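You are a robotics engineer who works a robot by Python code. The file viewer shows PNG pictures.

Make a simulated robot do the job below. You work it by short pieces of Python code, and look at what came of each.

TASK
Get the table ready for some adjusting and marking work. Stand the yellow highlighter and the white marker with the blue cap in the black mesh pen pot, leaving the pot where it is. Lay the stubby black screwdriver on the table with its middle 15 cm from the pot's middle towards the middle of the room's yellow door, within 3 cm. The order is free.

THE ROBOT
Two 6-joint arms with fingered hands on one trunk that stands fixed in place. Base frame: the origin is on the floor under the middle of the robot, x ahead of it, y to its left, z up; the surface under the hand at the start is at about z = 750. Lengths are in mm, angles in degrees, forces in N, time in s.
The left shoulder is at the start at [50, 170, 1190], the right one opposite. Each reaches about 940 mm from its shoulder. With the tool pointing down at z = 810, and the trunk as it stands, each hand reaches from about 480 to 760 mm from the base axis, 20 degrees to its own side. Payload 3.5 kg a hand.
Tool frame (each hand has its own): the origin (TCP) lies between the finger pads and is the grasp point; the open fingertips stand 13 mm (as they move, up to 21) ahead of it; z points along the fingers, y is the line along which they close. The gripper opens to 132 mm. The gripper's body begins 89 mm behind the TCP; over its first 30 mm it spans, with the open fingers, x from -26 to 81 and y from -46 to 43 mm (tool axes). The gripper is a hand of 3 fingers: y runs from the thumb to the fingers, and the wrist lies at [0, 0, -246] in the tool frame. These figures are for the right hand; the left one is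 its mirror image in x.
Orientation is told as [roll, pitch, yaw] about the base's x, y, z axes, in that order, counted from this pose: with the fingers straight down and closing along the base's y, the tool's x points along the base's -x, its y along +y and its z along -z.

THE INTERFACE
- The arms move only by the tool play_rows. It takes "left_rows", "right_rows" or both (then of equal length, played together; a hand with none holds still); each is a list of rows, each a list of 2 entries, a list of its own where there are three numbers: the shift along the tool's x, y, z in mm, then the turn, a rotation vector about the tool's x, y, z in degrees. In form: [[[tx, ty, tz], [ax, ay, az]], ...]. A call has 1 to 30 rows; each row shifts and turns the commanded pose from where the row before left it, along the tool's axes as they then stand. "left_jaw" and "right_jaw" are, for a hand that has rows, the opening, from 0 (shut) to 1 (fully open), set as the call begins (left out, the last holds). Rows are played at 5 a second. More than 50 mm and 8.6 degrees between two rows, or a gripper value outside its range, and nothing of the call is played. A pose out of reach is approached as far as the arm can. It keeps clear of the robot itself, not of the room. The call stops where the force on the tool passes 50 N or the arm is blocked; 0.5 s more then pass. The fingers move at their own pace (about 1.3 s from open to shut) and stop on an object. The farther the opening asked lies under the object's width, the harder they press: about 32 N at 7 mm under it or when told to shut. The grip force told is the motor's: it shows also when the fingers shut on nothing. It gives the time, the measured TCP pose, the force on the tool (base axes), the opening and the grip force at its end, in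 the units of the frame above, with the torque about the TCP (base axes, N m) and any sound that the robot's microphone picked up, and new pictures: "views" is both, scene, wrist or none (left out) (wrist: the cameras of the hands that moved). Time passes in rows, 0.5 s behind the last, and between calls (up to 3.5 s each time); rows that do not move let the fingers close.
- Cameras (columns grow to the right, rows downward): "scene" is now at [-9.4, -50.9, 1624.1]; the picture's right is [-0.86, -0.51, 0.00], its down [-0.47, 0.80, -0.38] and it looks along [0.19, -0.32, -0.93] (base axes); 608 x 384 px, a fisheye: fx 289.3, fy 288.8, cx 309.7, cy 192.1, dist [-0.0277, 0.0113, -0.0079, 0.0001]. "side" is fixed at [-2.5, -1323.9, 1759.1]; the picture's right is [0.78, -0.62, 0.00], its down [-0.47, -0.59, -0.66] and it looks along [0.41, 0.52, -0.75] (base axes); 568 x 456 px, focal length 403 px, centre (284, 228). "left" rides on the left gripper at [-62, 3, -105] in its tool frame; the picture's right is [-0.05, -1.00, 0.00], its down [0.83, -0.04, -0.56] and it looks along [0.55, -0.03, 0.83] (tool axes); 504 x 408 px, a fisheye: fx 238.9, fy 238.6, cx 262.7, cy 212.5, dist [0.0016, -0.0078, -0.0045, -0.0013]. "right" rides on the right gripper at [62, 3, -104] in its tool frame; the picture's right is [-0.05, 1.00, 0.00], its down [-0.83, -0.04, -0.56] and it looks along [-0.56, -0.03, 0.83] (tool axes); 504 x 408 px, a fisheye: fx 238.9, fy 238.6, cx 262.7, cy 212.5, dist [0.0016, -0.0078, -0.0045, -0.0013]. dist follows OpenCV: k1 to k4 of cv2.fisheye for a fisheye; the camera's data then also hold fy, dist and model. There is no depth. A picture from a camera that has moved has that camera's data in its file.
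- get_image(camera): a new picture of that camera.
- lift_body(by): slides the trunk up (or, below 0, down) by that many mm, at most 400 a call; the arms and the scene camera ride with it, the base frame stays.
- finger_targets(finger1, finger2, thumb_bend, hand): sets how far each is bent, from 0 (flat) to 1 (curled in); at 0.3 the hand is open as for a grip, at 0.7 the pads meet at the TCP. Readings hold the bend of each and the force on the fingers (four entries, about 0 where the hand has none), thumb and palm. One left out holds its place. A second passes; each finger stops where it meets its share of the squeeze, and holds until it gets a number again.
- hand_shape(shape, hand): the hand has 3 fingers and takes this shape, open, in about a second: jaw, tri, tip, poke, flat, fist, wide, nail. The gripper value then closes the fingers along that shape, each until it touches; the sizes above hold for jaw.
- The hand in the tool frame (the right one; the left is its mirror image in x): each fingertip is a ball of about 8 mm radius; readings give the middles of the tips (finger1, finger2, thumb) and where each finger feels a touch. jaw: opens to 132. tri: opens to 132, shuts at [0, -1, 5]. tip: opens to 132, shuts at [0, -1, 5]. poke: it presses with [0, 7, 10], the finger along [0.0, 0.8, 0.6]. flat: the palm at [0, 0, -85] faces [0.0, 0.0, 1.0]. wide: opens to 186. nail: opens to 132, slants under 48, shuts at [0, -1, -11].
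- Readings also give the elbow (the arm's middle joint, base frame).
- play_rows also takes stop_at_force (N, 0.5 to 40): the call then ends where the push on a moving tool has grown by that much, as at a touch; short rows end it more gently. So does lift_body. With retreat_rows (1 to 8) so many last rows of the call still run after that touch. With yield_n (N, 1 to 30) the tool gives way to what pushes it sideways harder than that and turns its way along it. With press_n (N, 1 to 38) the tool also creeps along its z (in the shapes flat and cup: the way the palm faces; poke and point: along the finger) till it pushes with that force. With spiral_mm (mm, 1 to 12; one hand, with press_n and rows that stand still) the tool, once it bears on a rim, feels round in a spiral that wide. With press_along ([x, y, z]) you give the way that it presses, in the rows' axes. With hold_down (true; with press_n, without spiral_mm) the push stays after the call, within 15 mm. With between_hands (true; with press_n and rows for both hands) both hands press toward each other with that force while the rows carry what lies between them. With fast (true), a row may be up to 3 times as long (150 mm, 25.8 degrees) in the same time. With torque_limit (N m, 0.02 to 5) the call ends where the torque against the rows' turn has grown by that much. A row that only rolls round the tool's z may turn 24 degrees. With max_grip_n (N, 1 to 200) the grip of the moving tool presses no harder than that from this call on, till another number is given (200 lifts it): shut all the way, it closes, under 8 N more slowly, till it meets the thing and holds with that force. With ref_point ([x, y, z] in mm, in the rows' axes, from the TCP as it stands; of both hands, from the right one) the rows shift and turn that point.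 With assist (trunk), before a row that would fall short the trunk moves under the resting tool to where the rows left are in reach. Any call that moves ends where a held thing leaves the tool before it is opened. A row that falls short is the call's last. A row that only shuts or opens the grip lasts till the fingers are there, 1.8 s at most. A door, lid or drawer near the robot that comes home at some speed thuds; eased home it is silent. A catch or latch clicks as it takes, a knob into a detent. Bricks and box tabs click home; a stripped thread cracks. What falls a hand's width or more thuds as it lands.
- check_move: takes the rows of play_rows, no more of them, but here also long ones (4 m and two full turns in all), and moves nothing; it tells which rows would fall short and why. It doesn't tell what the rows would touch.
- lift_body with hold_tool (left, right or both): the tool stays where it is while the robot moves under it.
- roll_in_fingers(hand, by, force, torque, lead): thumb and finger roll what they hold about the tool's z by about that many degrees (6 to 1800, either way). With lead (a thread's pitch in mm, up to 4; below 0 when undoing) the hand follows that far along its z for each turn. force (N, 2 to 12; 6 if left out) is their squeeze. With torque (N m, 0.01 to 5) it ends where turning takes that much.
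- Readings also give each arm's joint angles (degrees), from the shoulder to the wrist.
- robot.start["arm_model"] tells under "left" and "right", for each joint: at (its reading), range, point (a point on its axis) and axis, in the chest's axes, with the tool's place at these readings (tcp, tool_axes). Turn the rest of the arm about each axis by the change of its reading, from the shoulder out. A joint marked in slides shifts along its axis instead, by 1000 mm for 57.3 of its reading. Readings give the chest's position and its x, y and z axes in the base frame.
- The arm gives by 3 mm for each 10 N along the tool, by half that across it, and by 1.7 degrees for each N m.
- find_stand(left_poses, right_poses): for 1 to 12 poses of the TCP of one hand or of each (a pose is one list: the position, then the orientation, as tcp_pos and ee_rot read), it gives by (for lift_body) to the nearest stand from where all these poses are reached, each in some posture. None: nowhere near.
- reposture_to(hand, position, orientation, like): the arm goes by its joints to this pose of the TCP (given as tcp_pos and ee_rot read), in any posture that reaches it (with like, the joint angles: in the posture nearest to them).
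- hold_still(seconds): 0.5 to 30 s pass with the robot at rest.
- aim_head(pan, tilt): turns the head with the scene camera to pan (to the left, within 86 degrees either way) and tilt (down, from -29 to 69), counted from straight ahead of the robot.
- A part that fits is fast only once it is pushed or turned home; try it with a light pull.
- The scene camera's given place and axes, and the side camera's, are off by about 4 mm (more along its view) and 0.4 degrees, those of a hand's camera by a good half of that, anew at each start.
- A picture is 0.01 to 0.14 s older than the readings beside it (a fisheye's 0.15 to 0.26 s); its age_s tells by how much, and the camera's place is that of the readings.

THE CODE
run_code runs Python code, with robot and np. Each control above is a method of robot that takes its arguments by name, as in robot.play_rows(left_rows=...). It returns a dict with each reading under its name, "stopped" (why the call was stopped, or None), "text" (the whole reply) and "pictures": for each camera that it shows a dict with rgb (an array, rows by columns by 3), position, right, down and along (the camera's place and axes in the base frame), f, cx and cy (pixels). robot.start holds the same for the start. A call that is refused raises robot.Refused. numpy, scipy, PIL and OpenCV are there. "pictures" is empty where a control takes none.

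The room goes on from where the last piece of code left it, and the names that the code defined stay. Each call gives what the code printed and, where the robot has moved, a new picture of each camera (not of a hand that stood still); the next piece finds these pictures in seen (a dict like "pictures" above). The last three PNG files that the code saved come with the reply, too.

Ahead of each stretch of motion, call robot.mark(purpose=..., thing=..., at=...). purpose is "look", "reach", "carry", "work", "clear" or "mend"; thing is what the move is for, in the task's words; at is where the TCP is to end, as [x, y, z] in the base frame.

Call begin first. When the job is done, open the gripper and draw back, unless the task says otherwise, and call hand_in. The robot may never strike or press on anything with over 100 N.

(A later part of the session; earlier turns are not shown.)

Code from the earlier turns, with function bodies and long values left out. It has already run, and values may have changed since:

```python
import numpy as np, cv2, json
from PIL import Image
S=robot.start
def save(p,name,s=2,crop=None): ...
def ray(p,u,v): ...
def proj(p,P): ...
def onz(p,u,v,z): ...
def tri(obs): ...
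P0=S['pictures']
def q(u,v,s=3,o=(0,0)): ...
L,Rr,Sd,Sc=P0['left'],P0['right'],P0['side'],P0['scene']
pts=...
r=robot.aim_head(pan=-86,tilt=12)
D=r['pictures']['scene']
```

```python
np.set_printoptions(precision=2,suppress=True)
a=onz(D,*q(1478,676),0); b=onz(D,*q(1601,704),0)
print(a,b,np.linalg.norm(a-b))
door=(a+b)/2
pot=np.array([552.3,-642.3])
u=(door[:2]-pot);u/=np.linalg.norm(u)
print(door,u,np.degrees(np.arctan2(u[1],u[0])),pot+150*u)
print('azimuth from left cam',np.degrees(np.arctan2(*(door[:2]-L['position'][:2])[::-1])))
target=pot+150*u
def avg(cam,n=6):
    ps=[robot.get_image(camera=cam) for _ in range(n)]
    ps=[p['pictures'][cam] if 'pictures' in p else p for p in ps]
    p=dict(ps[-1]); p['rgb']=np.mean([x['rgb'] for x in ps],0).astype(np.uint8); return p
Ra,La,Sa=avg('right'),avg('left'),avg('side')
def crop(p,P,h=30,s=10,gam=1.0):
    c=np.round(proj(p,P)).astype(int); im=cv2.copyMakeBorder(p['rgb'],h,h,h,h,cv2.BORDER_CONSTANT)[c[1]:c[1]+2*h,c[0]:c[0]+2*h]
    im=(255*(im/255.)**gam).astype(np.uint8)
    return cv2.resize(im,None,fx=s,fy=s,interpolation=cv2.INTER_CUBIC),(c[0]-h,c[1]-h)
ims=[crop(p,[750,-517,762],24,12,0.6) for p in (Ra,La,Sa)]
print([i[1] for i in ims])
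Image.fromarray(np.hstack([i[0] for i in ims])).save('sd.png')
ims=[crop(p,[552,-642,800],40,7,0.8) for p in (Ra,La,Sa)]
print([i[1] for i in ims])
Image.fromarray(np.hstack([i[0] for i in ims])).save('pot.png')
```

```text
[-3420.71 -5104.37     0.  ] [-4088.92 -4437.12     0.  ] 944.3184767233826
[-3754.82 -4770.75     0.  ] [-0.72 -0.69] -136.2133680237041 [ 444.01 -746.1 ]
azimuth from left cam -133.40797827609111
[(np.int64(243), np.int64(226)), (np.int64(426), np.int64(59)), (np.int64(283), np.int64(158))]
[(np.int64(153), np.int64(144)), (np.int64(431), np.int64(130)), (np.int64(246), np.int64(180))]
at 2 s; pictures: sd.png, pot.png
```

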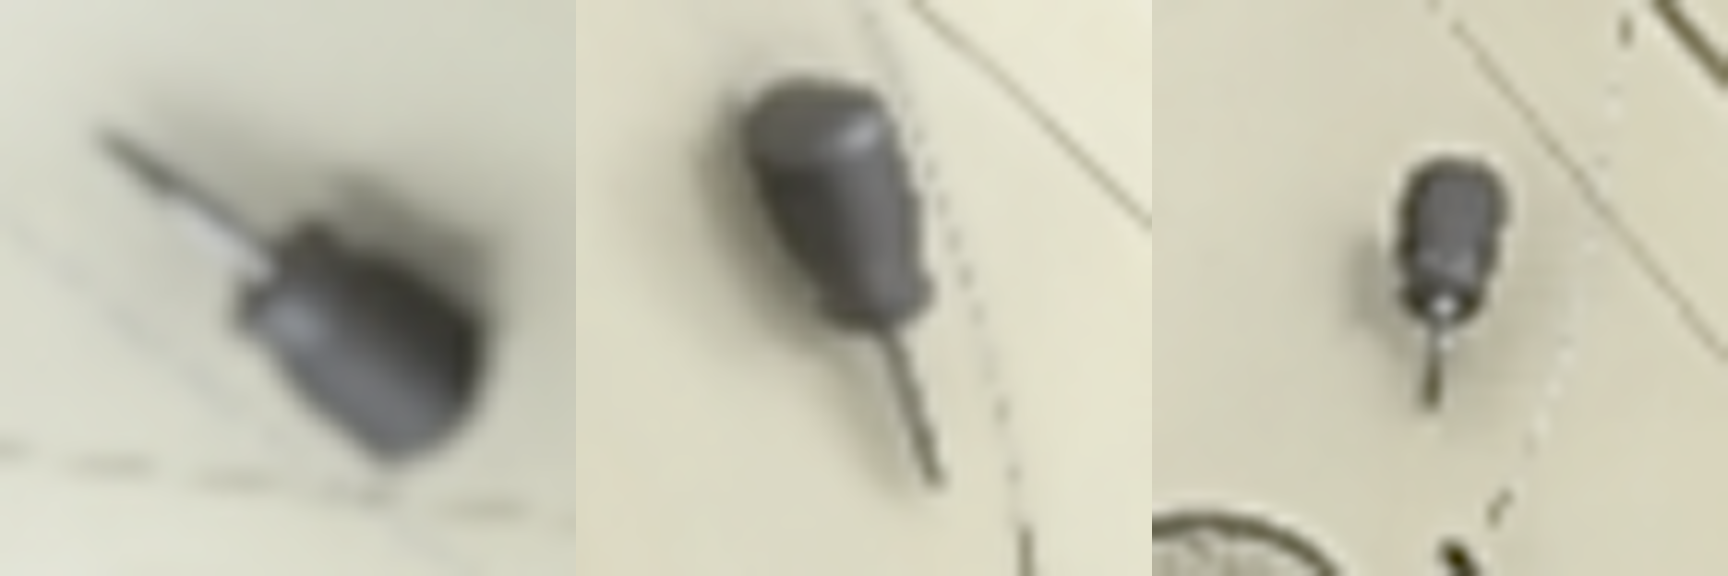

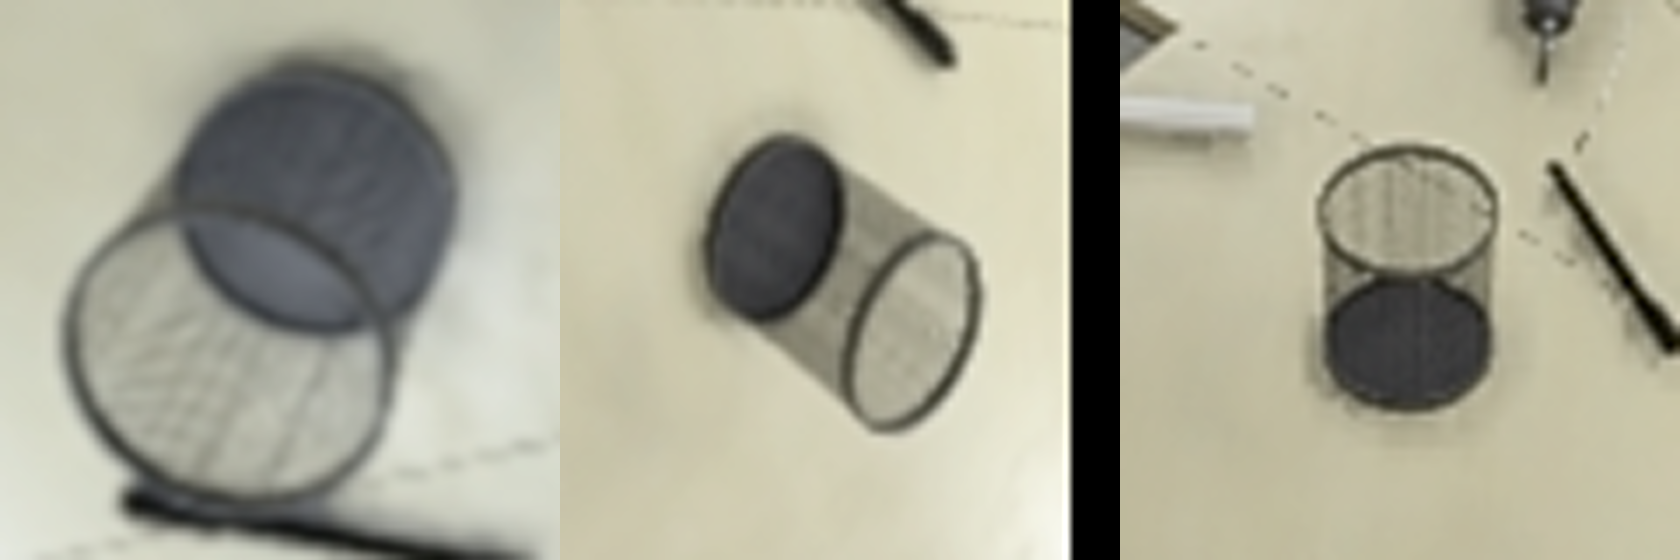

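```python
np.set_printoptions(precision=1,suppress=True)
oR,oL,oS=(243,226),(426,59),(283,158)
for n,(a,b,c) in {'tip':((100,133),(361,487),(278,408)),'collar':((280,275),(299,308),(290,300)),'fat':((418,385),(242,135),(300,207)),'butt':((445,412),(233,95),(303,188))}.items():
    print(n,*tri([(Ra,*q(*a,12,oR)),(La,*q(*b,12,oL)),(Sa,*q(*c,12,oS))]))
def wid(p,a,b,s,o,P):
    d1=ray(p,*q(*a,s,o))[1];d2=ray(p,*q(*b,s,o))[1]
    return np.arccos(d1@d2)*np.linalg.norm(np.array(P)-p['position'])
print('handle w',wid(Ra,(472,318),(362,448),12,oR,[770,-497,765]),wid(La,(168,150),(320,125),12,oL,[770,-497,765]),wid(Sa,(248,207),(353,212),12,oS,[770,-497,765]))
print('collar w',wid(Sa,(250,290),(332,297),12,oS,[745,-522,762]))
print('pot rim',wid(Sa,(200,210),(377,210),7,(246,180),[552,-642,845]),'base',wid(Sa,(205,343),(372,343),7,(246,180),[552,-642,753]))
from scipy.spatial.transform import Rotation as Rot
R0=np.diag([-1.,1,-1])
def rpy2R(e): return Rot.from_euler('xyz',e,degrees=True).as_matrix()@R0
def R2rpy(R): return Rot.from_matrix(R@R0.T).as_euler('xyz',degrees=True)
def Rz(a): return Rot.from_euler('z',a,degrees=True).as_matrix()
def tilt(yaw,az,t):
    # tool down at yaw, fingers then swung by t toward the azimuth az
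    ax=np.array([np.sin(np.radians(az)),-np.cos(np.radians(az)),0])
    return Rot.from_rotvec(ax*np.radians(t)).as_matrix()@Rz(yaw)@R0
SH=np.array([50.7,-170.,1189.5])
def armq(P,R,dz=0):
    w=np.array(P)-246*R[:,2]-SH-[0,0,dz]; d=np.linalg.norm(w); a=w/d
    return dict(ext=round(d),j1=round(-np.degrees(np.arctan2(a[1],a[0]))),j2=round(90+np.degrees(np.arcsin(a[2]))),wrist=round(np.degrees(np.arccos(a@R[:,2]))))
print(armq(S['right_tcp_pos'],rpy2R(S['right_ee_rot'])))
for t in (20,25,30,35):
    R=tilt(44,-25,t); P=[765,-503,768]
    print(t,R[:,2]*100,R[:,1]*100,R[:,0]*100,armq(P,R),armq(P,R,-150),robot.find_stand(right_poses=[list(P)+list(R2rpy(R))]))
```

```text
tip [ 715.3 -551.3  757.1] [2.7, 0.8, 2.1]
collar [ 747.1 -519.7  761.6] [1.1, 0.1, 1.0]
fat [ 775.4 -493.1  765.4] [1.7, 1.4, 1.1]
butt [ 782.  -487.8  766.7] [1.5, 2.0, 1.4]
handle w 33.62438262008796 35.2731190753794 32.39437299126443
collar w 25.013974814334244
pot rim 79.53182240818984 base 79.1381939682692
{'ext': 527, 'j1': 41, 'j2': 104, 'wrist': 104}
20 [ 31.  -14.5 -94. ] [-64.4  69.6 -31.9] [-70.  -70.4 -12.3] {'ext': 729, 'j1': 25, 'j2': 75, 'wrist': 55} {'ext': 705, 'j1': 25, 'j2': 87, 'wrist': 67} {'stopped': None, 'text': 'by: None', 'by': None, 'pictures': {}}
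25 [ 38.3 -17.9 -90.6] [-61.5  68.2 -39.5] [-68.9 -70.9 -15.1] {'ext': 712, 'j1': 25, 'j2': 74, 'wrist': 49} {'ext': 686, 'j1': 25, 'j2': 86, 'wrist': 61} {'stopped': None, 'text': 'by: None', 'by': None, 'pictures': {}}
30 [ 45.3 -21.1 -86.6] [-58.1  66.6 -46.7] [-67.6 -71.5 -17.9] {'ext': 697, 'j1': 25, 'j2': 73, 'wrist': 43} {'ext': 668, 'j1': 25, 'j2': 85, 'wrist': 55} {'stopped': None, 'text': 'by: None', 'by': None, 'pictures': {}}
35 [ 52.  -24.2 -81.9] [-54.2  64.8 -53.5] [-66.1 -72.2 -20.6] {'ext': 683, 'j1': 25, 'j2': 71, 'wrist': 36} {'ext': 651, 'j1': 25, 'j2': 84, 'wrist': 49} {'stopped': None, 'text': 'by: -200.0', 'by': -200.0, 'pictures': {}}
at 2 s; pictures: scene, side
```

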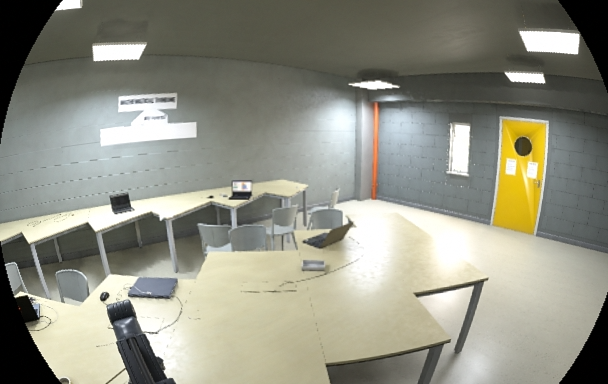

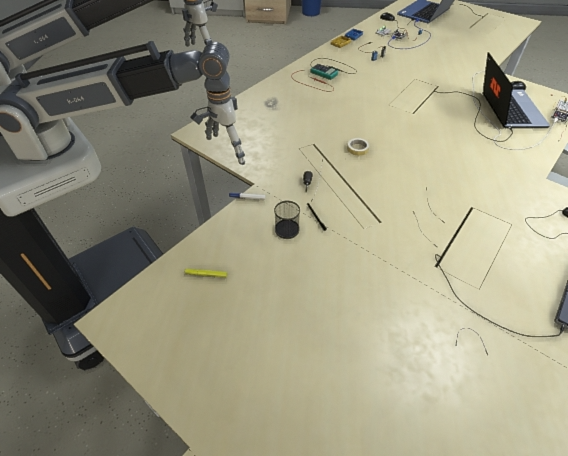

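```python
print('plate',[onz(Sc,*q(*uv),z) for z in (980,1030) for uv in [(1243,685),(1130,615),(780,715),(600,1000)]])
print('plate tri',tri([(Sc,*q(1130,615)),(Sd,*q(130,560))]))
print('plate side',[onz(Sd,*q(*uv),z) for z in (940,980) for uv in [(300,530),(25,648)]])
from scipy.interpolate import CubicSpline, PchipInterpolator
from scipy.spatial.transform import Slerp
st={'r':r}
def pose(r=None):
    r=r or st['r']; return np.array(r['right_tcp_pos'],float),rpy2R(r['right_ee_rot'])
def path(way,start=None,vmax=40,amax=7.0,ease=True,nmin=2):
    """smooth path through waypoints [(P,R)..] -> list of poses, one per row"""
    W=[start or pose()]+[(np.array(p,float),R) for p,R in way]
    d=[max(np.linalg.norm(W[i+1][0]-W[i][0])/vmax,np.degrees(Rot.from_matrix(W[i][1].T@W[i+1][1]).magnitude())/amax,1e-3) for i in range(len(W)-1)]
    s=np.r_[0,np.cumsum(d)]
    fp=PchipInterpolator(s,np.array([w[0] for w in W]))
    Rm=W[len(W)//2][1]
    fr=PchipInterpolator(s,np.array([Rot.from_matrix(w[1]@Rm.T).as_rotvec() for w in W]))
    ss=np.linspace(0,s[-1],400);Ps=fp(ss);Rs=Rot.from_rotvec(fr(ss))
    c=np.r_[0,np.cumsum(np.maximum(np.linalg.norm(np.diff(Ps,axis=0),axis=1)/vmax,np.degrees((Rs[1:]*Rs[:-1].inv()).magnitude())/amax)+1e-9)]
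    n=max(nmin,int(np.ceil(c[-1]+(2 if ease else 0))))
    w=np.ones(n)
    if ease and n>=4: w[0]=.35;w[1]=.75;w[-1]=.25;w[-2]=.65
    cc=np.cumsum(w)/w.sum()*c[-1]
    sk=np.interp(cc,c,ss)
    return [W[0]]+[(fp(x),Rot.from_rotvec(fr(x)).as_matrix()@Rm) for x in sk]
def rows(ps):
    return [[list(map(float,ps[i][1].T@(ps[i+1][0]-ps[i][0]))),list(map(float,Rot.from_matrix(ps[i][1].T@ps[i+1][1]).as_rotvec(degrees=True)))] for i in range(len(ps)-1)]
def show(r):
    st['r']=r
    for k in ['stopped','time','right_tcp_pos','right_ee_rot','right_ft_force','right_moment','right_opening','right_gripper_force','right_finger forces','right_fingertips','right_joint angles','chest position']:
        print(k,r.get(k))
    for l in r['text'].split('\n'):
        if 'sound' in l.lower() or 'short' in l.lower(): print(l)
    P,R=pose(r); print('tips base',[P+R@np.array(t) for t in r['right_fingertips']])
def play(ps,extra=0,**k):
    rw=rows(ps)+[[[0,0,0],[0,0,0]]]*extra
    r=robot.play_rows(right_rows=rw,**k); show(r); return r
def chk(ps): print(len(ps)-1,robot.check_move(right_rows=rows(ps))['text'])
Rsd=tilt(44,-25,27)
ps=path([([745,-494,830],Rsd)])
chk(ps)
print([ (armq(*p)['ext']) for p in ps])
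for t in (27,30,32):
    chk(path([([765,-503,830],tilt(44,-25,t))]));print(armq([765,-503,830],tilt(44,-25,t)))
for t in (22,24,26):
    chk(path([([765,-503,950],tilt(44,-25,t))]));print(armq([765,-503,950],tilt(44,-25,t)))
```

```text
plate [array([-141.4, -323.1,  980. ]), array([ -32.3, -329.7,  980. ]), array([ 164.2, -120. ,  980. ]), array([163.4, 148.8, 980. ]), array([-131.1, -302. , 1030. ]), array([ -30.5, -308. , 1030. ]), array([ 150.8, -114.6, 1030. ]), array([ 150. ,  133.3, 1030. ])]
plate tri (array([ -19.9, -308.3, 1029.4]), [10.6, 10.6])
plate side [array([ 139.1, -246.8,  940. ]), array([-124. , -246.6,  940. ]), array([ 132.1, -299.4,  980. ]), array([-118. , -299.2,  980. ])]
12 every row is in reach
right fingertips at the last pose, as now bent (base frame): [[694.0, -452.0, 794.0], [711.0, -435.0, 798.0], [792.0, -544.0, 860.0]]
[529, 531, 535, 543, 552, 564, 577, 592, 610, 628, 649, 664, 669]
13 every row is in reach
right fingertips at the last pose, as now bent (base frame): [[714.0, -461.0, 794.0], [731.0, -444.0, 798.0], [812.0, -553.0, 861.0]]
{'ext': 691, 'j1': 25, 'j2': 78, 'wrist': 51}
13 every row is in reach
right fingertips at the last pose, as now bent (base frame): [[716.0, -462.0, 791.0], [732.0, -445.0, 795.0], [810.0, -552.0, 864.0]]
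{'ext': 681, 'j1': 25, 'j2': 78, 'wrist': 48}
13 every row is in reach
right fingertips at the last pose, as now bent (base frame): [[718.0, -463.0, 789.0], [734.0, -446.0, 793.0], [809.0, -552.0, 866.0]]
{'ext': 675, 'j1': 25, 'j2': 77, 'wrist': 45}
11 every row is in reach
right fingertips at the last pose, as now bent (base frame): [[711.0, -460.0, 920.0], [728.0, -443.0, 923.0], [813.0, -554.0, 975.0]]
{'ext': 696, 'j1': 25, 'j2': 89, 'wrist': 67}
11 every row is in reach
right fingertips at the last pose, as now bent (base frame): [[712.0, -460.0, 918.0], [729.0, -443.0, 921.0], [812.0, -554.0, 977.0]]
{'ext': 688, 'j1': 25, 'j2': 89, 'wrist': 65}
11 every row is in reach
right fingertips at the last pose, as now bent (base frame): [[713.0, -461.0, 915.0], [730.0, -444.0, 919.0], [812.0, -553.0, 979.0]]
{'ext': 681, 'j1': 25, 'j2': 88, 'wrist': 62}
at 2 s; pictures: scene, side
```

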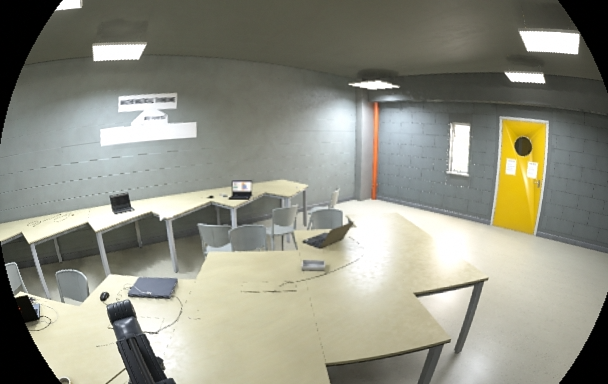

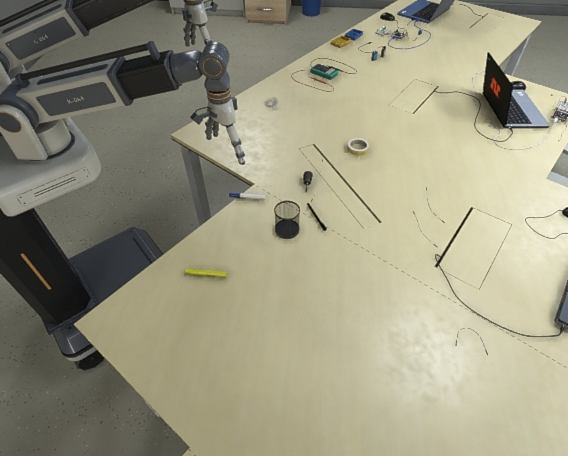

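```python
robot.mark(purpose="look",thing="the table with the pot, pens and screwdriver",at=[434.1,-509.0,1067.1])
r=robot.aim_head(pan=-45,tilt=48)
Sc1=r['pictures']['scene']
Rsd=tilt(44,-25,24)
pre=np.array([752,-496,835.])
robot.mark(purpose="reach",thing="stubby black screwdriver",at=list(pre))
r=robot.lift_body(by=-140); show(r)
ps=path([([620,-490,895],tilt(28,-28,14)),(pre,Rsd)])
chk(ps)
r=play(ps,right_jaw=0.40)
```

```text
stopped None
time 5.3
right_tcp_pos [434.4, -509.4, 927.9]
right_ee_rot [0.1, 0.2, 0.0]
right_ft_force [0.6, 0.0, 0.7]
right_moment [0.02, -0.03, 0.04]
right_opening 131.7
right_gripper_force 0.1
right_finger forces [0.0, 0.0, 0.1, 0.0, 0.0, 0.0]
right_fingertips [[12.3, 73.8, 4.9], [-11.6, 74.0, 5.1], [0.5, -75.2, 4.1]]
right_joint angles [41.4, 103.8, 0.0, 6.2, 0.0, -103.8, -131.5]
chest position [1.3, -0.6, 1048.8]
tips base [array([ 422.1, -435.6,  923.2]), array([ 446. , -435.4,  922.9]), array([ 433.9, -584.6,  923.7])]
11 every row is in reach
right fingertips at the last pose, as now bent (base frame): [[700.0, -455.0, 803.0], [716.0, -438.0, 806.0], [800.0, -548.0, 862.0]]
stopped None
time 8.5
right_tcp_pos [752.6, -497.3, 836.7]
right_ee_rot [-22.5, -8.6, 45.7]
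right_ft_force [0.6, -0.2, -0.5]
right_moment [0.01, -0.03, -0.01]
right_opening 52.4
right_gripper_force 0.0
right_finger forces [0.0, 0.0, 0.0, 0.0, 0.1, 0.0]
right_fingertips [[11.6, 33.6, 5.6], [-12.3, 34.0, 4.8], [-0.5, -35.3, 3.7]]
right_joint angles [25.0, 91.1, 0.0, 14.5, 0.2, -66.9, -159.0]
chest position [1.6, -0.5, 1048.8]
tips base [array([ 725.8, -483.4,  817.1]), array([ 741.7, -466.1,  821.3]), array([ 776.2, -521.8,  846.8])]
at 9 s; pictures: scene, right, left, side
```

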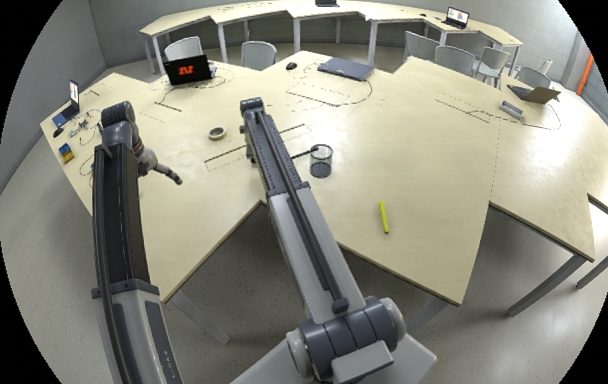

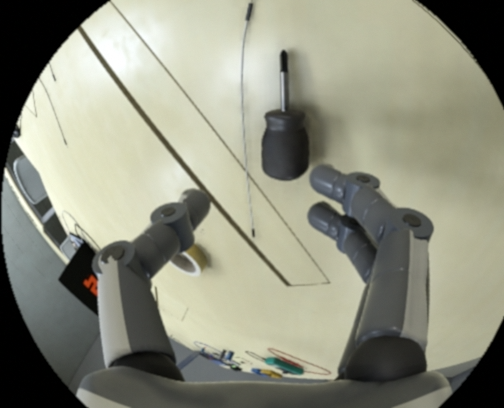

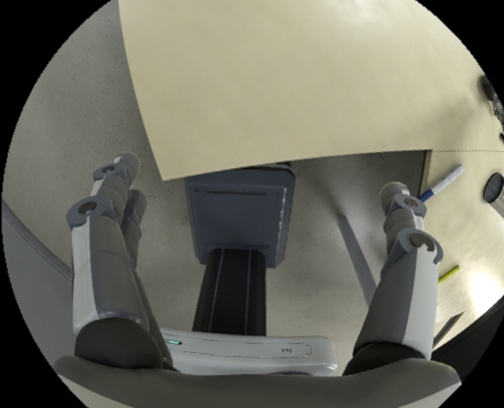

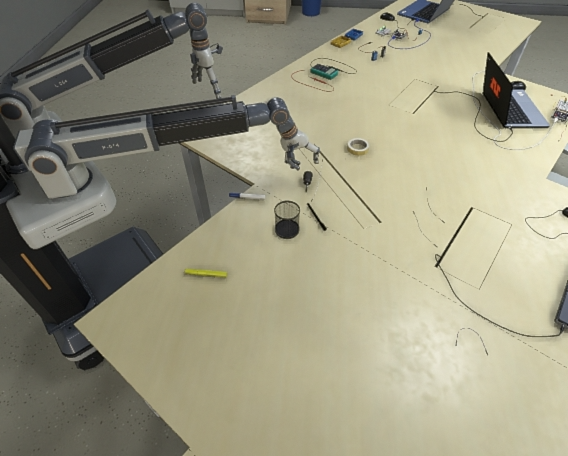

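```python
R1=avg('right',4)
def overlay(p,pts,s=3,name='o.png',crop=None,lines=()):
    im=cv2.resize(np.ascontiguousarray(p['rgb']),None,fx=s,fy=s,interpolation=cv2.INTER_CUBIC)
    for P in pts:
        u=(proj(p,P)+.5)*s-.5
        cv2.circle(im,tuple(int(round(x)) for x in u),3,(255,0,0),-1)
    for ln in lines:
        uv=np.array([(proj(p,P)+.5)*s-.5 for P in ln]).round().astype(np.int32)
        cv2.polylines(im,[uv],False,(255,0,0),1)
    if crop: im=im[crop[1]*s:crop[3]*s,crop[0]*s:crop[2]*s]
    if name: Image.fromarray(im).save(name)
    return im
P,R=pose()
tips=[P+R@np.array(t) for t in st['r']['right_fingertips']]
overlay(R1,tips+[[715.3,-551.3,757.1],[747.1,-519.7,761.6],[775.4,-493.1,765.4]],5,'o.png',(160,0,400,260))
print(R1['position'])
```

```text
[ 669.4 -521.1  919.3]
at 9 s; pictures: o.png
```

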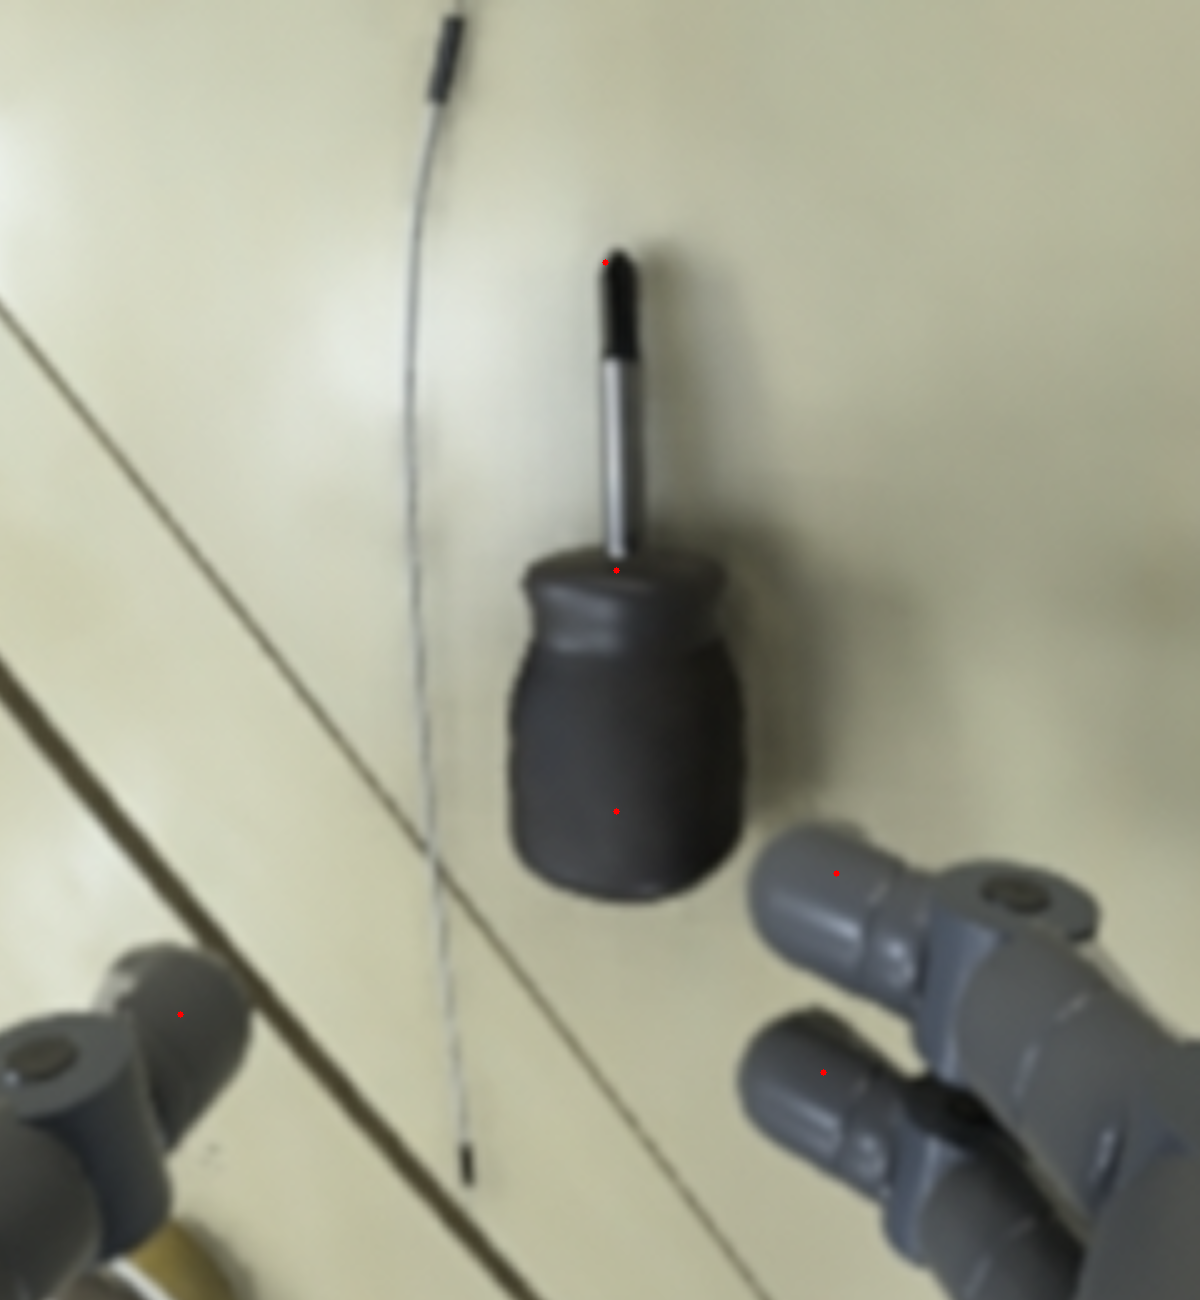

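```python
oc=(160,0)
tipP=onz(R1,*q(618,250,5,oc),757.5); colP=onz(R1,*q(624,572,5,oc),761.6); fatP=onz(R1,*q(628,790,5,oc),765.2)
print(tipP,colP,fatP)
ax=(fatP-tipP)[:2];ax/=np.linalg.norm(ax);print(np.degrees(np.arctan2(ax[1],ax[0])))
H=np.r_[colP[:2]+29*ax,764.5]
e=np.array([-ax[1],ax[0],0])
Fm=H+26.8*e
G=Fm-Rsd@np.array([0,29.8,5.2])
G[2]=758.2-(Rsd@np.array([11.8,29.6,5.6]))[2]
print(H,G,armq(G,Rsd,-140),'handle in tool',Rsd.T@(H-G))
robot.mark(purpose="reach",thing="stubby black screwdriver",at=list(G))
ps=path([(G+[-4,2,22],Rsd),(G,Rsd)],vmax=13)
chk(ps)
r=play(ps,extra=1,right_jaw=0.335)
```

```text
[ 712.6 -551.   757.5] [ 746.5 -518.8  761.6] [ 771.  -494.4  765.2]
44.07084034582997
[ 767.3 -498.6  764.5] [ 765.3 -498.9  776.3] {'ext': 688, 'j1': 25, 'j2': 86, 'wrist': 62} handle in tool [ 0.1  3.4 11.5]
7 every row is in reach
right fingertips at the last pose, as now bent (base frame): [[737.0, -484.0, 758.0], [754.0, -467.0, 761.0], [788.0, -523.0, 787.0]]
stopped None
time 10.2
right_tcp_pos [764.7, -497.2, 776.8]
right_ee_rot [-22.6, -8.0, 45.7]
right_ft_force [-0.3, 0.5, 1.4]
right_moment [0.0, 0.02, -0.01]
right_opening 45.0
right_gripper_force 0.1
right_finger forces [0.6, 0.1, 0.0, 0.1, 0.0, 0.1]
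right_fingertips [[11.3, 29.7, 5.2], [-12.3, 29.9, 5.1], [0.5, -30.5, 4.4]]
right_joint angles [24.5, 86.2, 0.0, 15.2, -0.5, -62.2, -158.5]
chest position [1.6, -0.5, 1048.8]
tips base [array([ 740.3, -485.8,  759.2]), array([ 756.4, -469. ,  762.5]), array([ 785. , -519.2,  784.3])]
at 10 s; pictures: scene, right, side
```

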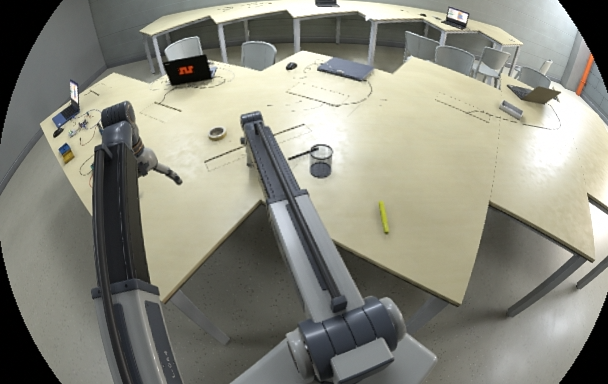

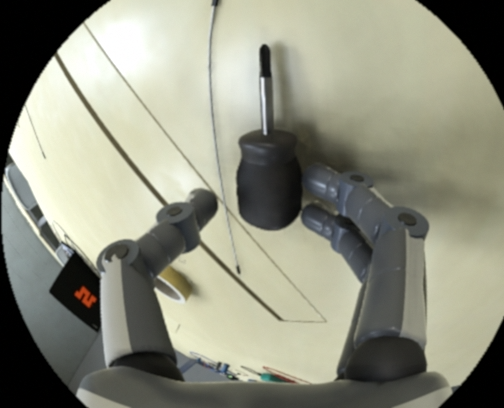

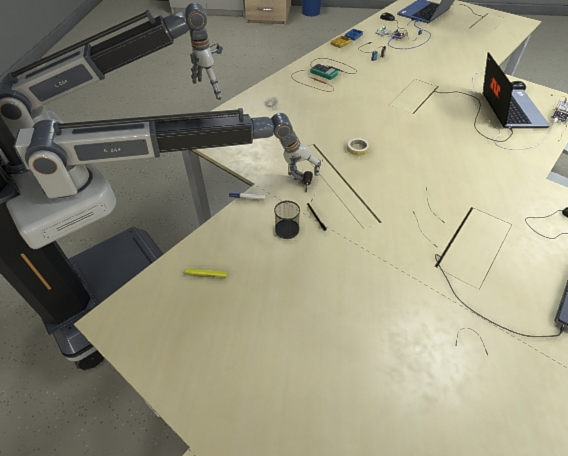

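```python
r=robot.play_rows(right_rows=[[[0,0,0],[0,0,0]]],right_jaw=0.0,max_grip_n=12)
show(r)
print(r['text'])
```

```text
stopped None
time 11.5
right_tcp_pos [764.5, -497.5, 776.9]
right_ee_rot [-22.6, -8.0, 45.7]
right_ft_force [0.1, 0.4, -0.3]
right_moment [0.0, -0.01, 0.0]
right_opening 30.2
right_gripper_force 12.1
right_finger forces [4.9, 4.7, 0.1, 0.0, 7.7, 0.1]
right_fingertips [[12.1, 22.8, 5.2], [-12.8, 21.6, 5.4], [0.1, -23.6, 4.5]]
right_joint angles [24.6, 86.2, 0.0, 15.2, -0.5, -62.1, -158.5]
chest position [1.6, -0.5, 1048.8]
tips base [array([ 743.8, -491.4,  761.8]), array([ 761.9, -474.6,  765.5]), array([ 780.8, -514.5,  781.8])]
time: 11.5
left_tcp_pos: [621.7, -85.5, 994.5]
left_ee_rot: [0.1, 0.1, 0.0]
left_ft_force: [0.3, -0.1, 0.8]
left_mean force: [0.11, -0.21, -0.07]
left_moment: [0.0, -0.01, -0.03]
left_opening: 131.9
left_gripper_force: 0.1
left_shape: jaw
left_bend: [0.3, 0.3, 0.3]
left_finger forces: [0.0, 0.1, 0.1, 0.0, 0.0, 0.0]
left_fingertips: [[-11.9, 74.1, 4.8], [12.1, 73.9, 4.0], [0.0, -74.8, 4.5]]
left_joint angles: [-24.2, 107.1, 0.0, 13.4, 0.0, -107.1, 114.2]
left_elbow: [533.0, -47.7, 1211.7]
right_tcp_pos: [764.5, -497.5, 776.9]
right_ee_rot: [-22.6, -8.0, 45.7]
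right_ft_force: [0.1, 0.4, -0.3]
right_mean force: [-0.09, 0.32, -0.02]
right_moment: [0.0, -0.01, 0.0]
right_opening: 30.2
right_gripper_force: 12.1
right_shape: jaw
right_bend: [0.61, 0.62, 0.61]
right_finger forces: [4.9, 4.7, 0.1, 0.0, 7.7, 0.1]
right_fingertips: [[12.1, 22.8, 5.2], [-12.8, 21.6, 5.4], [0.1, -23.6, 4.5]]
right_touch: [[11.9, 16.4, 4.2], [-10.1, 16.0, 4.9], [0.3, -18.3, 7.7]]
right_joint angles: [24.6, 86.2, 0.0, 15.2, -0.5, -62.1, -158.5]
right_elbow: [580.5, -414.4, 1013.2]
right joints allow a turn about the tool's z of: [330.0, -10.0]
trunk travel left (down, up): [-535.0, 175.0]
chest position: [1.6, -0.5, 1048.8]
chest axes: [[1.0, 0.0, -0.0011], [0.0, 1.0, 0.0007], [0.0011, -0.0007, 1.0]]
head pan, tilt: [-45.1, 48.0]
at 12 s; pictures: scene, right, side
```

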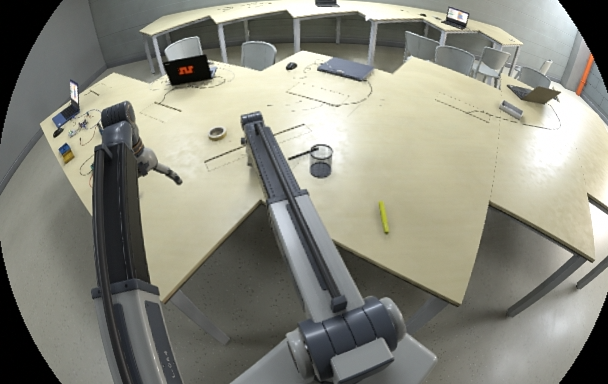

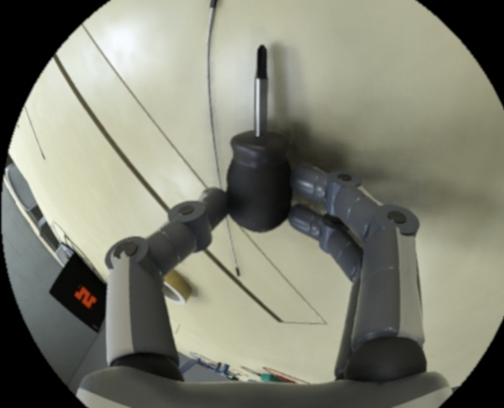

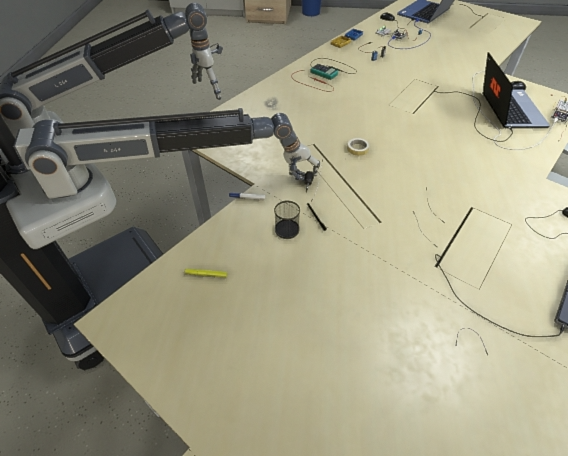

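```python
Pg,Rg=pose()
R2=seen['right']
tip2=onz(R2,*q(261.5,44,1),757.8); col2=onz(R2,*q(260.5,140,1),762)
print(tip2,col2)
ax2=(col2-tip2)[:2];ax2/=np.linalg.norm(ax2)
mid=np.r_[tip2[:2]+52*ax2,762.]       # a little to the handle's side of the geometric middle (49)
mid_t=Rg.T@(mid-Pg); tip_t=Rg.T@(tip2-Pg); print(mid_t,tip_t)
def handpts(op):
    h=op/2+8; pts=[]
    for x,sg in ((12,1),(-12,1),(0,-1)):
        ch=np.array([[x,sg*h,5],[x,sg*(h+17),-10],[x,sg*(h+28)*.6+sg*22,-35],[x,sg*36,-85]],float)
        for i in range(3):
            for t in np.linspace(0,1,5): pts.append(np.r_[ch[i]*(1-t)+ch[i+1]*t,8+2*(i+t)])
    for x in (-26,0,30,55,81):
        for y in ((-46,0,43) if x<40 else (-20,20)):
            for z in (-89,-119): pts.append([x,y,z,0])
    for z in (-140,-180,-220,-246): pts.append([0,0,z,48])
    return np.array(pts)
def potclear(ps,pts):
    out=[]
    for i in range(len(ps)-1):
        m=1e9
        for t in (0.5,1):
            W=((ps[i][0]+pts[:,:3]@ps[i][1].T)*(1-t)+(ps[i+1][0]+pts[:,:3]@ps[i+1][1].T)*t)
            dr=np.linalg.norm(W[:,:2]-pot,axis=1)-40; dz=W[:,2]-847
            d=np.where((dr>0)&(dz>0),np.hypot(dr,dz),np.maximum(dr,dz))-pts[:,3]
            m=min(m,d.min())
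        out.append(int(m))
    return out
Rp=Rz(-22)@Rg
Pp=np.r_[target,762]-Rp@mid_t
print('place',Pp,armq(Pp,Rp,-140))
pts=np.vstack([handpts(31),np.r_[tip_t,3],[0,0,10,17],[15,0,10,15],[-12,0,10,17]])
ps=path([(Pg+[-4,0,50],Rg),([715,-535,895],Rz(-4)@Rg),([610,-625,918],Rz(-12)@Rg),([505,-708,903],Rz(-19)@Rg),(Pp+[2,2,62],Rp),(Pp+[0,0,9],Rp)],vmax=30)
print(potclear(ps,pts)); chk(ps)
```

```text
[ 713.2 -551.1  757.8] [ 749.1 -520.3  762. ]
[24.3 -0.4 12.8] [76.1  2.7  8.2]
place [ 462.4 -732.2  776.9] {'ext': 600, 'j1': 55, 'j2': 85, 'wrist': 62}
[120, 121, 124, 120, 101, 80, 59, 46, 44, 47, 44, 43, 41, 38, 37, 38, 41, 47, 53, 55, 55]
21 every row is in reach
right fingertips at the last pose, as now bent (base frame): [[445.0, -719.0, 769.0], [467.0, -710.0, 773.0], [471.0, -755.0, 790.0]]
at 12 s; pictures: scene, side
```

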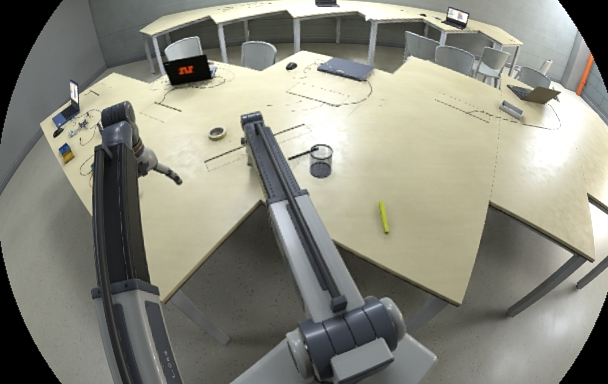

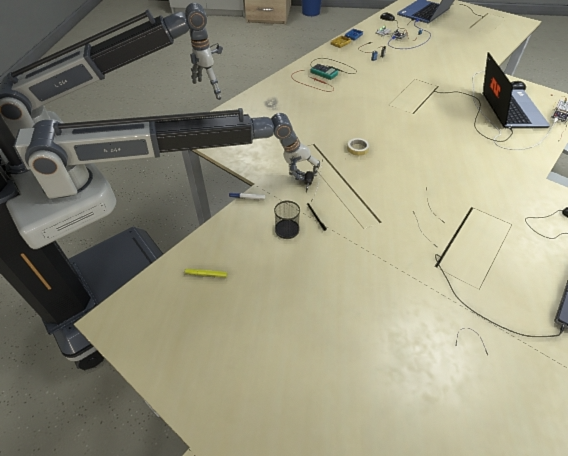

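```python
robot.mark(purpose="carry",thing="stubby black screwdriver",at=list(Pp))
r=play(ps)
```

```text
stopped None
time 16.1
right_tcp_pos [463.3, -732.3, 784.8]
right_ee_rot [-22.7, -8.4, 23.7]
right_ft_force [-0.7, 0.7, -1.2]
right_moment [0.02, 0.01, -0.01]
right_opening 27.3
right_gripper_force 12.0
right_finger forces [4.2, 5.0, 0.1, 0.0, 7.9, 0.1]
right_fingertips [[11.9, 21.1, 5.5], [-11.9, 19.8, 4.2], [-0.2, -20.0, 3.0]]
right_joint angles [54.9, 86.3, 0.0, 10.2, 3.5, -62.4, -167.8]
chest position [1.3, -0.9, 1048.8]
tips base [array([ 447.3, -720.4,  770. ]), array([ 468.9, -711.7,  775.1]), array([ 470.7, -750.5,  789.7])]
at 16 s; pictures: scene, right, side
```

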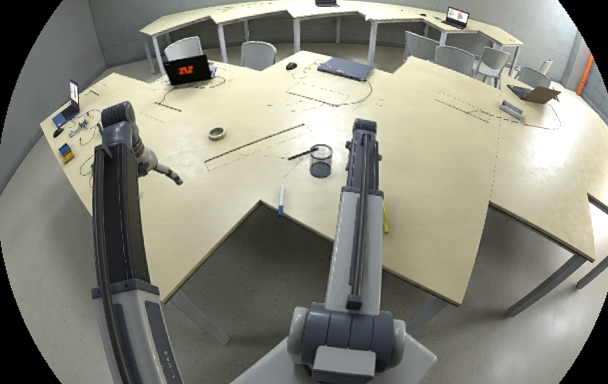

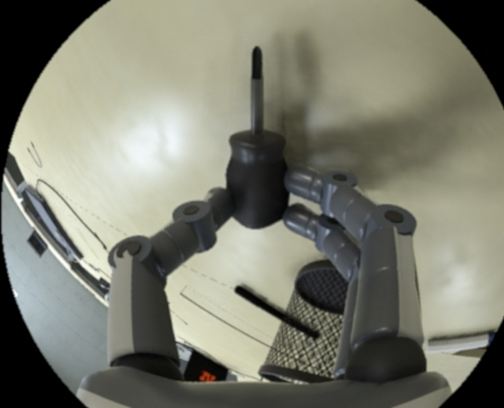

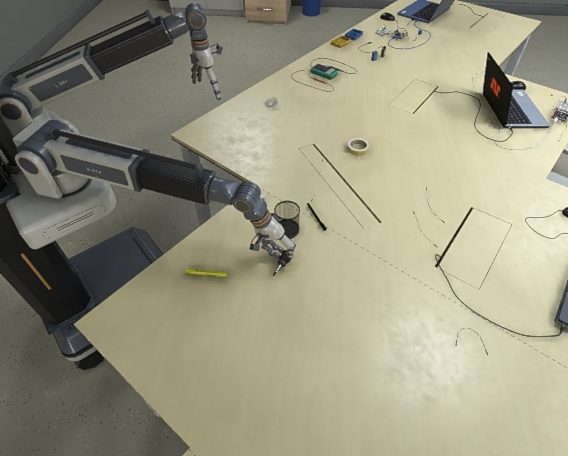

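```python
P,R=pose()
ps=path([(Pp+[0,0,-2],R)],vmax=2.5,ease=False)
r=play(ps,stop_at_force=2.0)
print(r['right_touch'])
```

```text
stopped stopped in row 4 (right hand): the force on the tool changed by as much as was asked; the commanded pose now lies on the row's line, as far along as the tool got
time 17.3
right_tcp_pos [462.3, -733.2, 780.4]
right_ee_rot [-22.7, -8.4, 23.7]
right_ft_force [0.4, -1.5, 0.9]
right_moment [-0.05, -0.02, 0.02]
right_opening 27.3
right_gripper_force 12.3
right_finger forces [4.4, 4.7, 0.0, 0.0, 9.0, 0.0]
right_fingertips [[11.9, 21.1, 5.5], [-11.9, 19.8, 4.2], [-0.2, -20.0, 3.0]]
right_joint angles [54.9, 85.9, 0.0, 10.2, 3.5, -62.0, -167.9]
chest position [1.3, -0.8, 1048.8]
tips base [array([ 446.3, -721.3,  765.6]), array([ 467.9, -712.6,  770.7]), array([ 469.7, -751.4,  785.3])]
[[10.9, 15.0, 5.1], [-10.4, 14.1, 5.3], [0.2, -15.3, 6.5]]
at 17 s; pictures: scene, right, side
```

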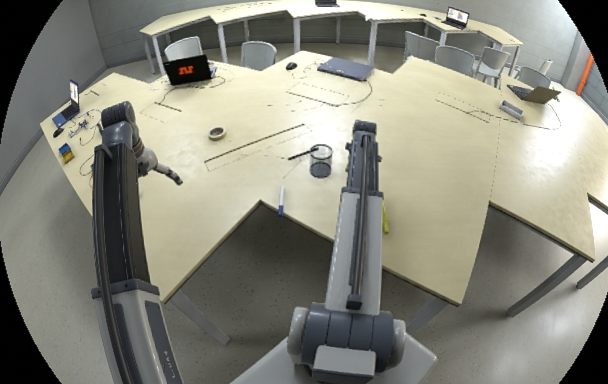

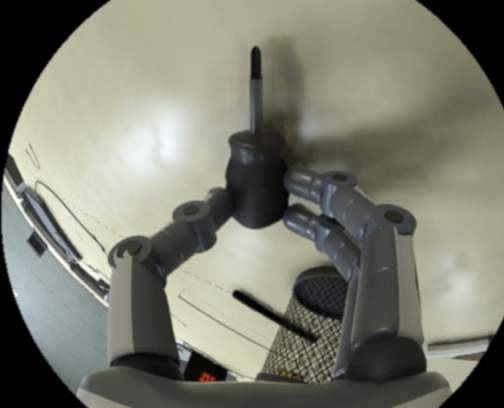

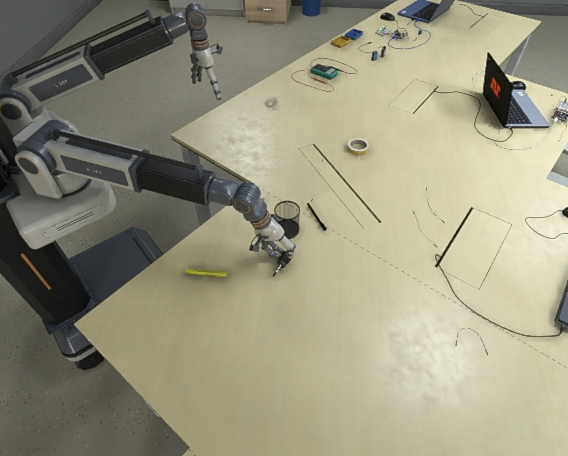

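```python
robot.mark(purpose="clear",thing="stubby black screwdriver",at=list(pose()[0]))
r=robot.play_rows(right_rows=[[[0,0,0],[0,0,0]]],right_jaw=0.36); show(r)
ims=[crop(p,[248,-630,758],36,8,1) for p in (Ra,Sa,Sc1)]
print([i[1] for i in ims])
Image.fromarray(np.hstack([i[0] for i in ims])).save('hl.png')
ims=[crop(p,[538,-436,758],36,8,1) for p in (Ra,Sa,La)]
print([i[1] for i in ims])
Image.fromarray(np.hstack([i[0] for i in ims])).save('mk.png')
```

```text
stopped None
time 18.5
right_tcp_pos [462.3, -733.1, 780.3]
right_ee_rot [-22.5, -8.3, 23.7]
right_ft_force [0.8, -1.2, -0.6]
right_moment [0.02, -0.01, 0.03]
right_opening 47.6
right_gripper_force 0.1
right_finger forces [0.0, 0.0, 0.0, 0.0, 0.1, 0.1]
right_fingertips [[12.2, 30.9, 5.4], [-11.8, 30.7, 4.4], [-0.1, -31.6, 4.2]]
right_joint angles [54.9, 85.9, 0.0, 10.2, 3.5, -62.1, -167.9]
chest position [1.3, -0.8, 1048.8]
tips base [array([ 442.8, -712.7,  761.9]), array([ 464.4, -703.1,  766.4]), array([ 473.7, -761.7,  788.4])]
[(np.int64(149), np.int64(-22)), (np.int64(169), np.int64(237)), (np.int64(339), np.int64(203))]
[(np.int64(270), np.int64(126)), (np.int64(211), np.int64(160)), (np.int64(371), np.int64(121))]
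at 18 s; pictures: scene, right, side, hl.png, mk.png
```

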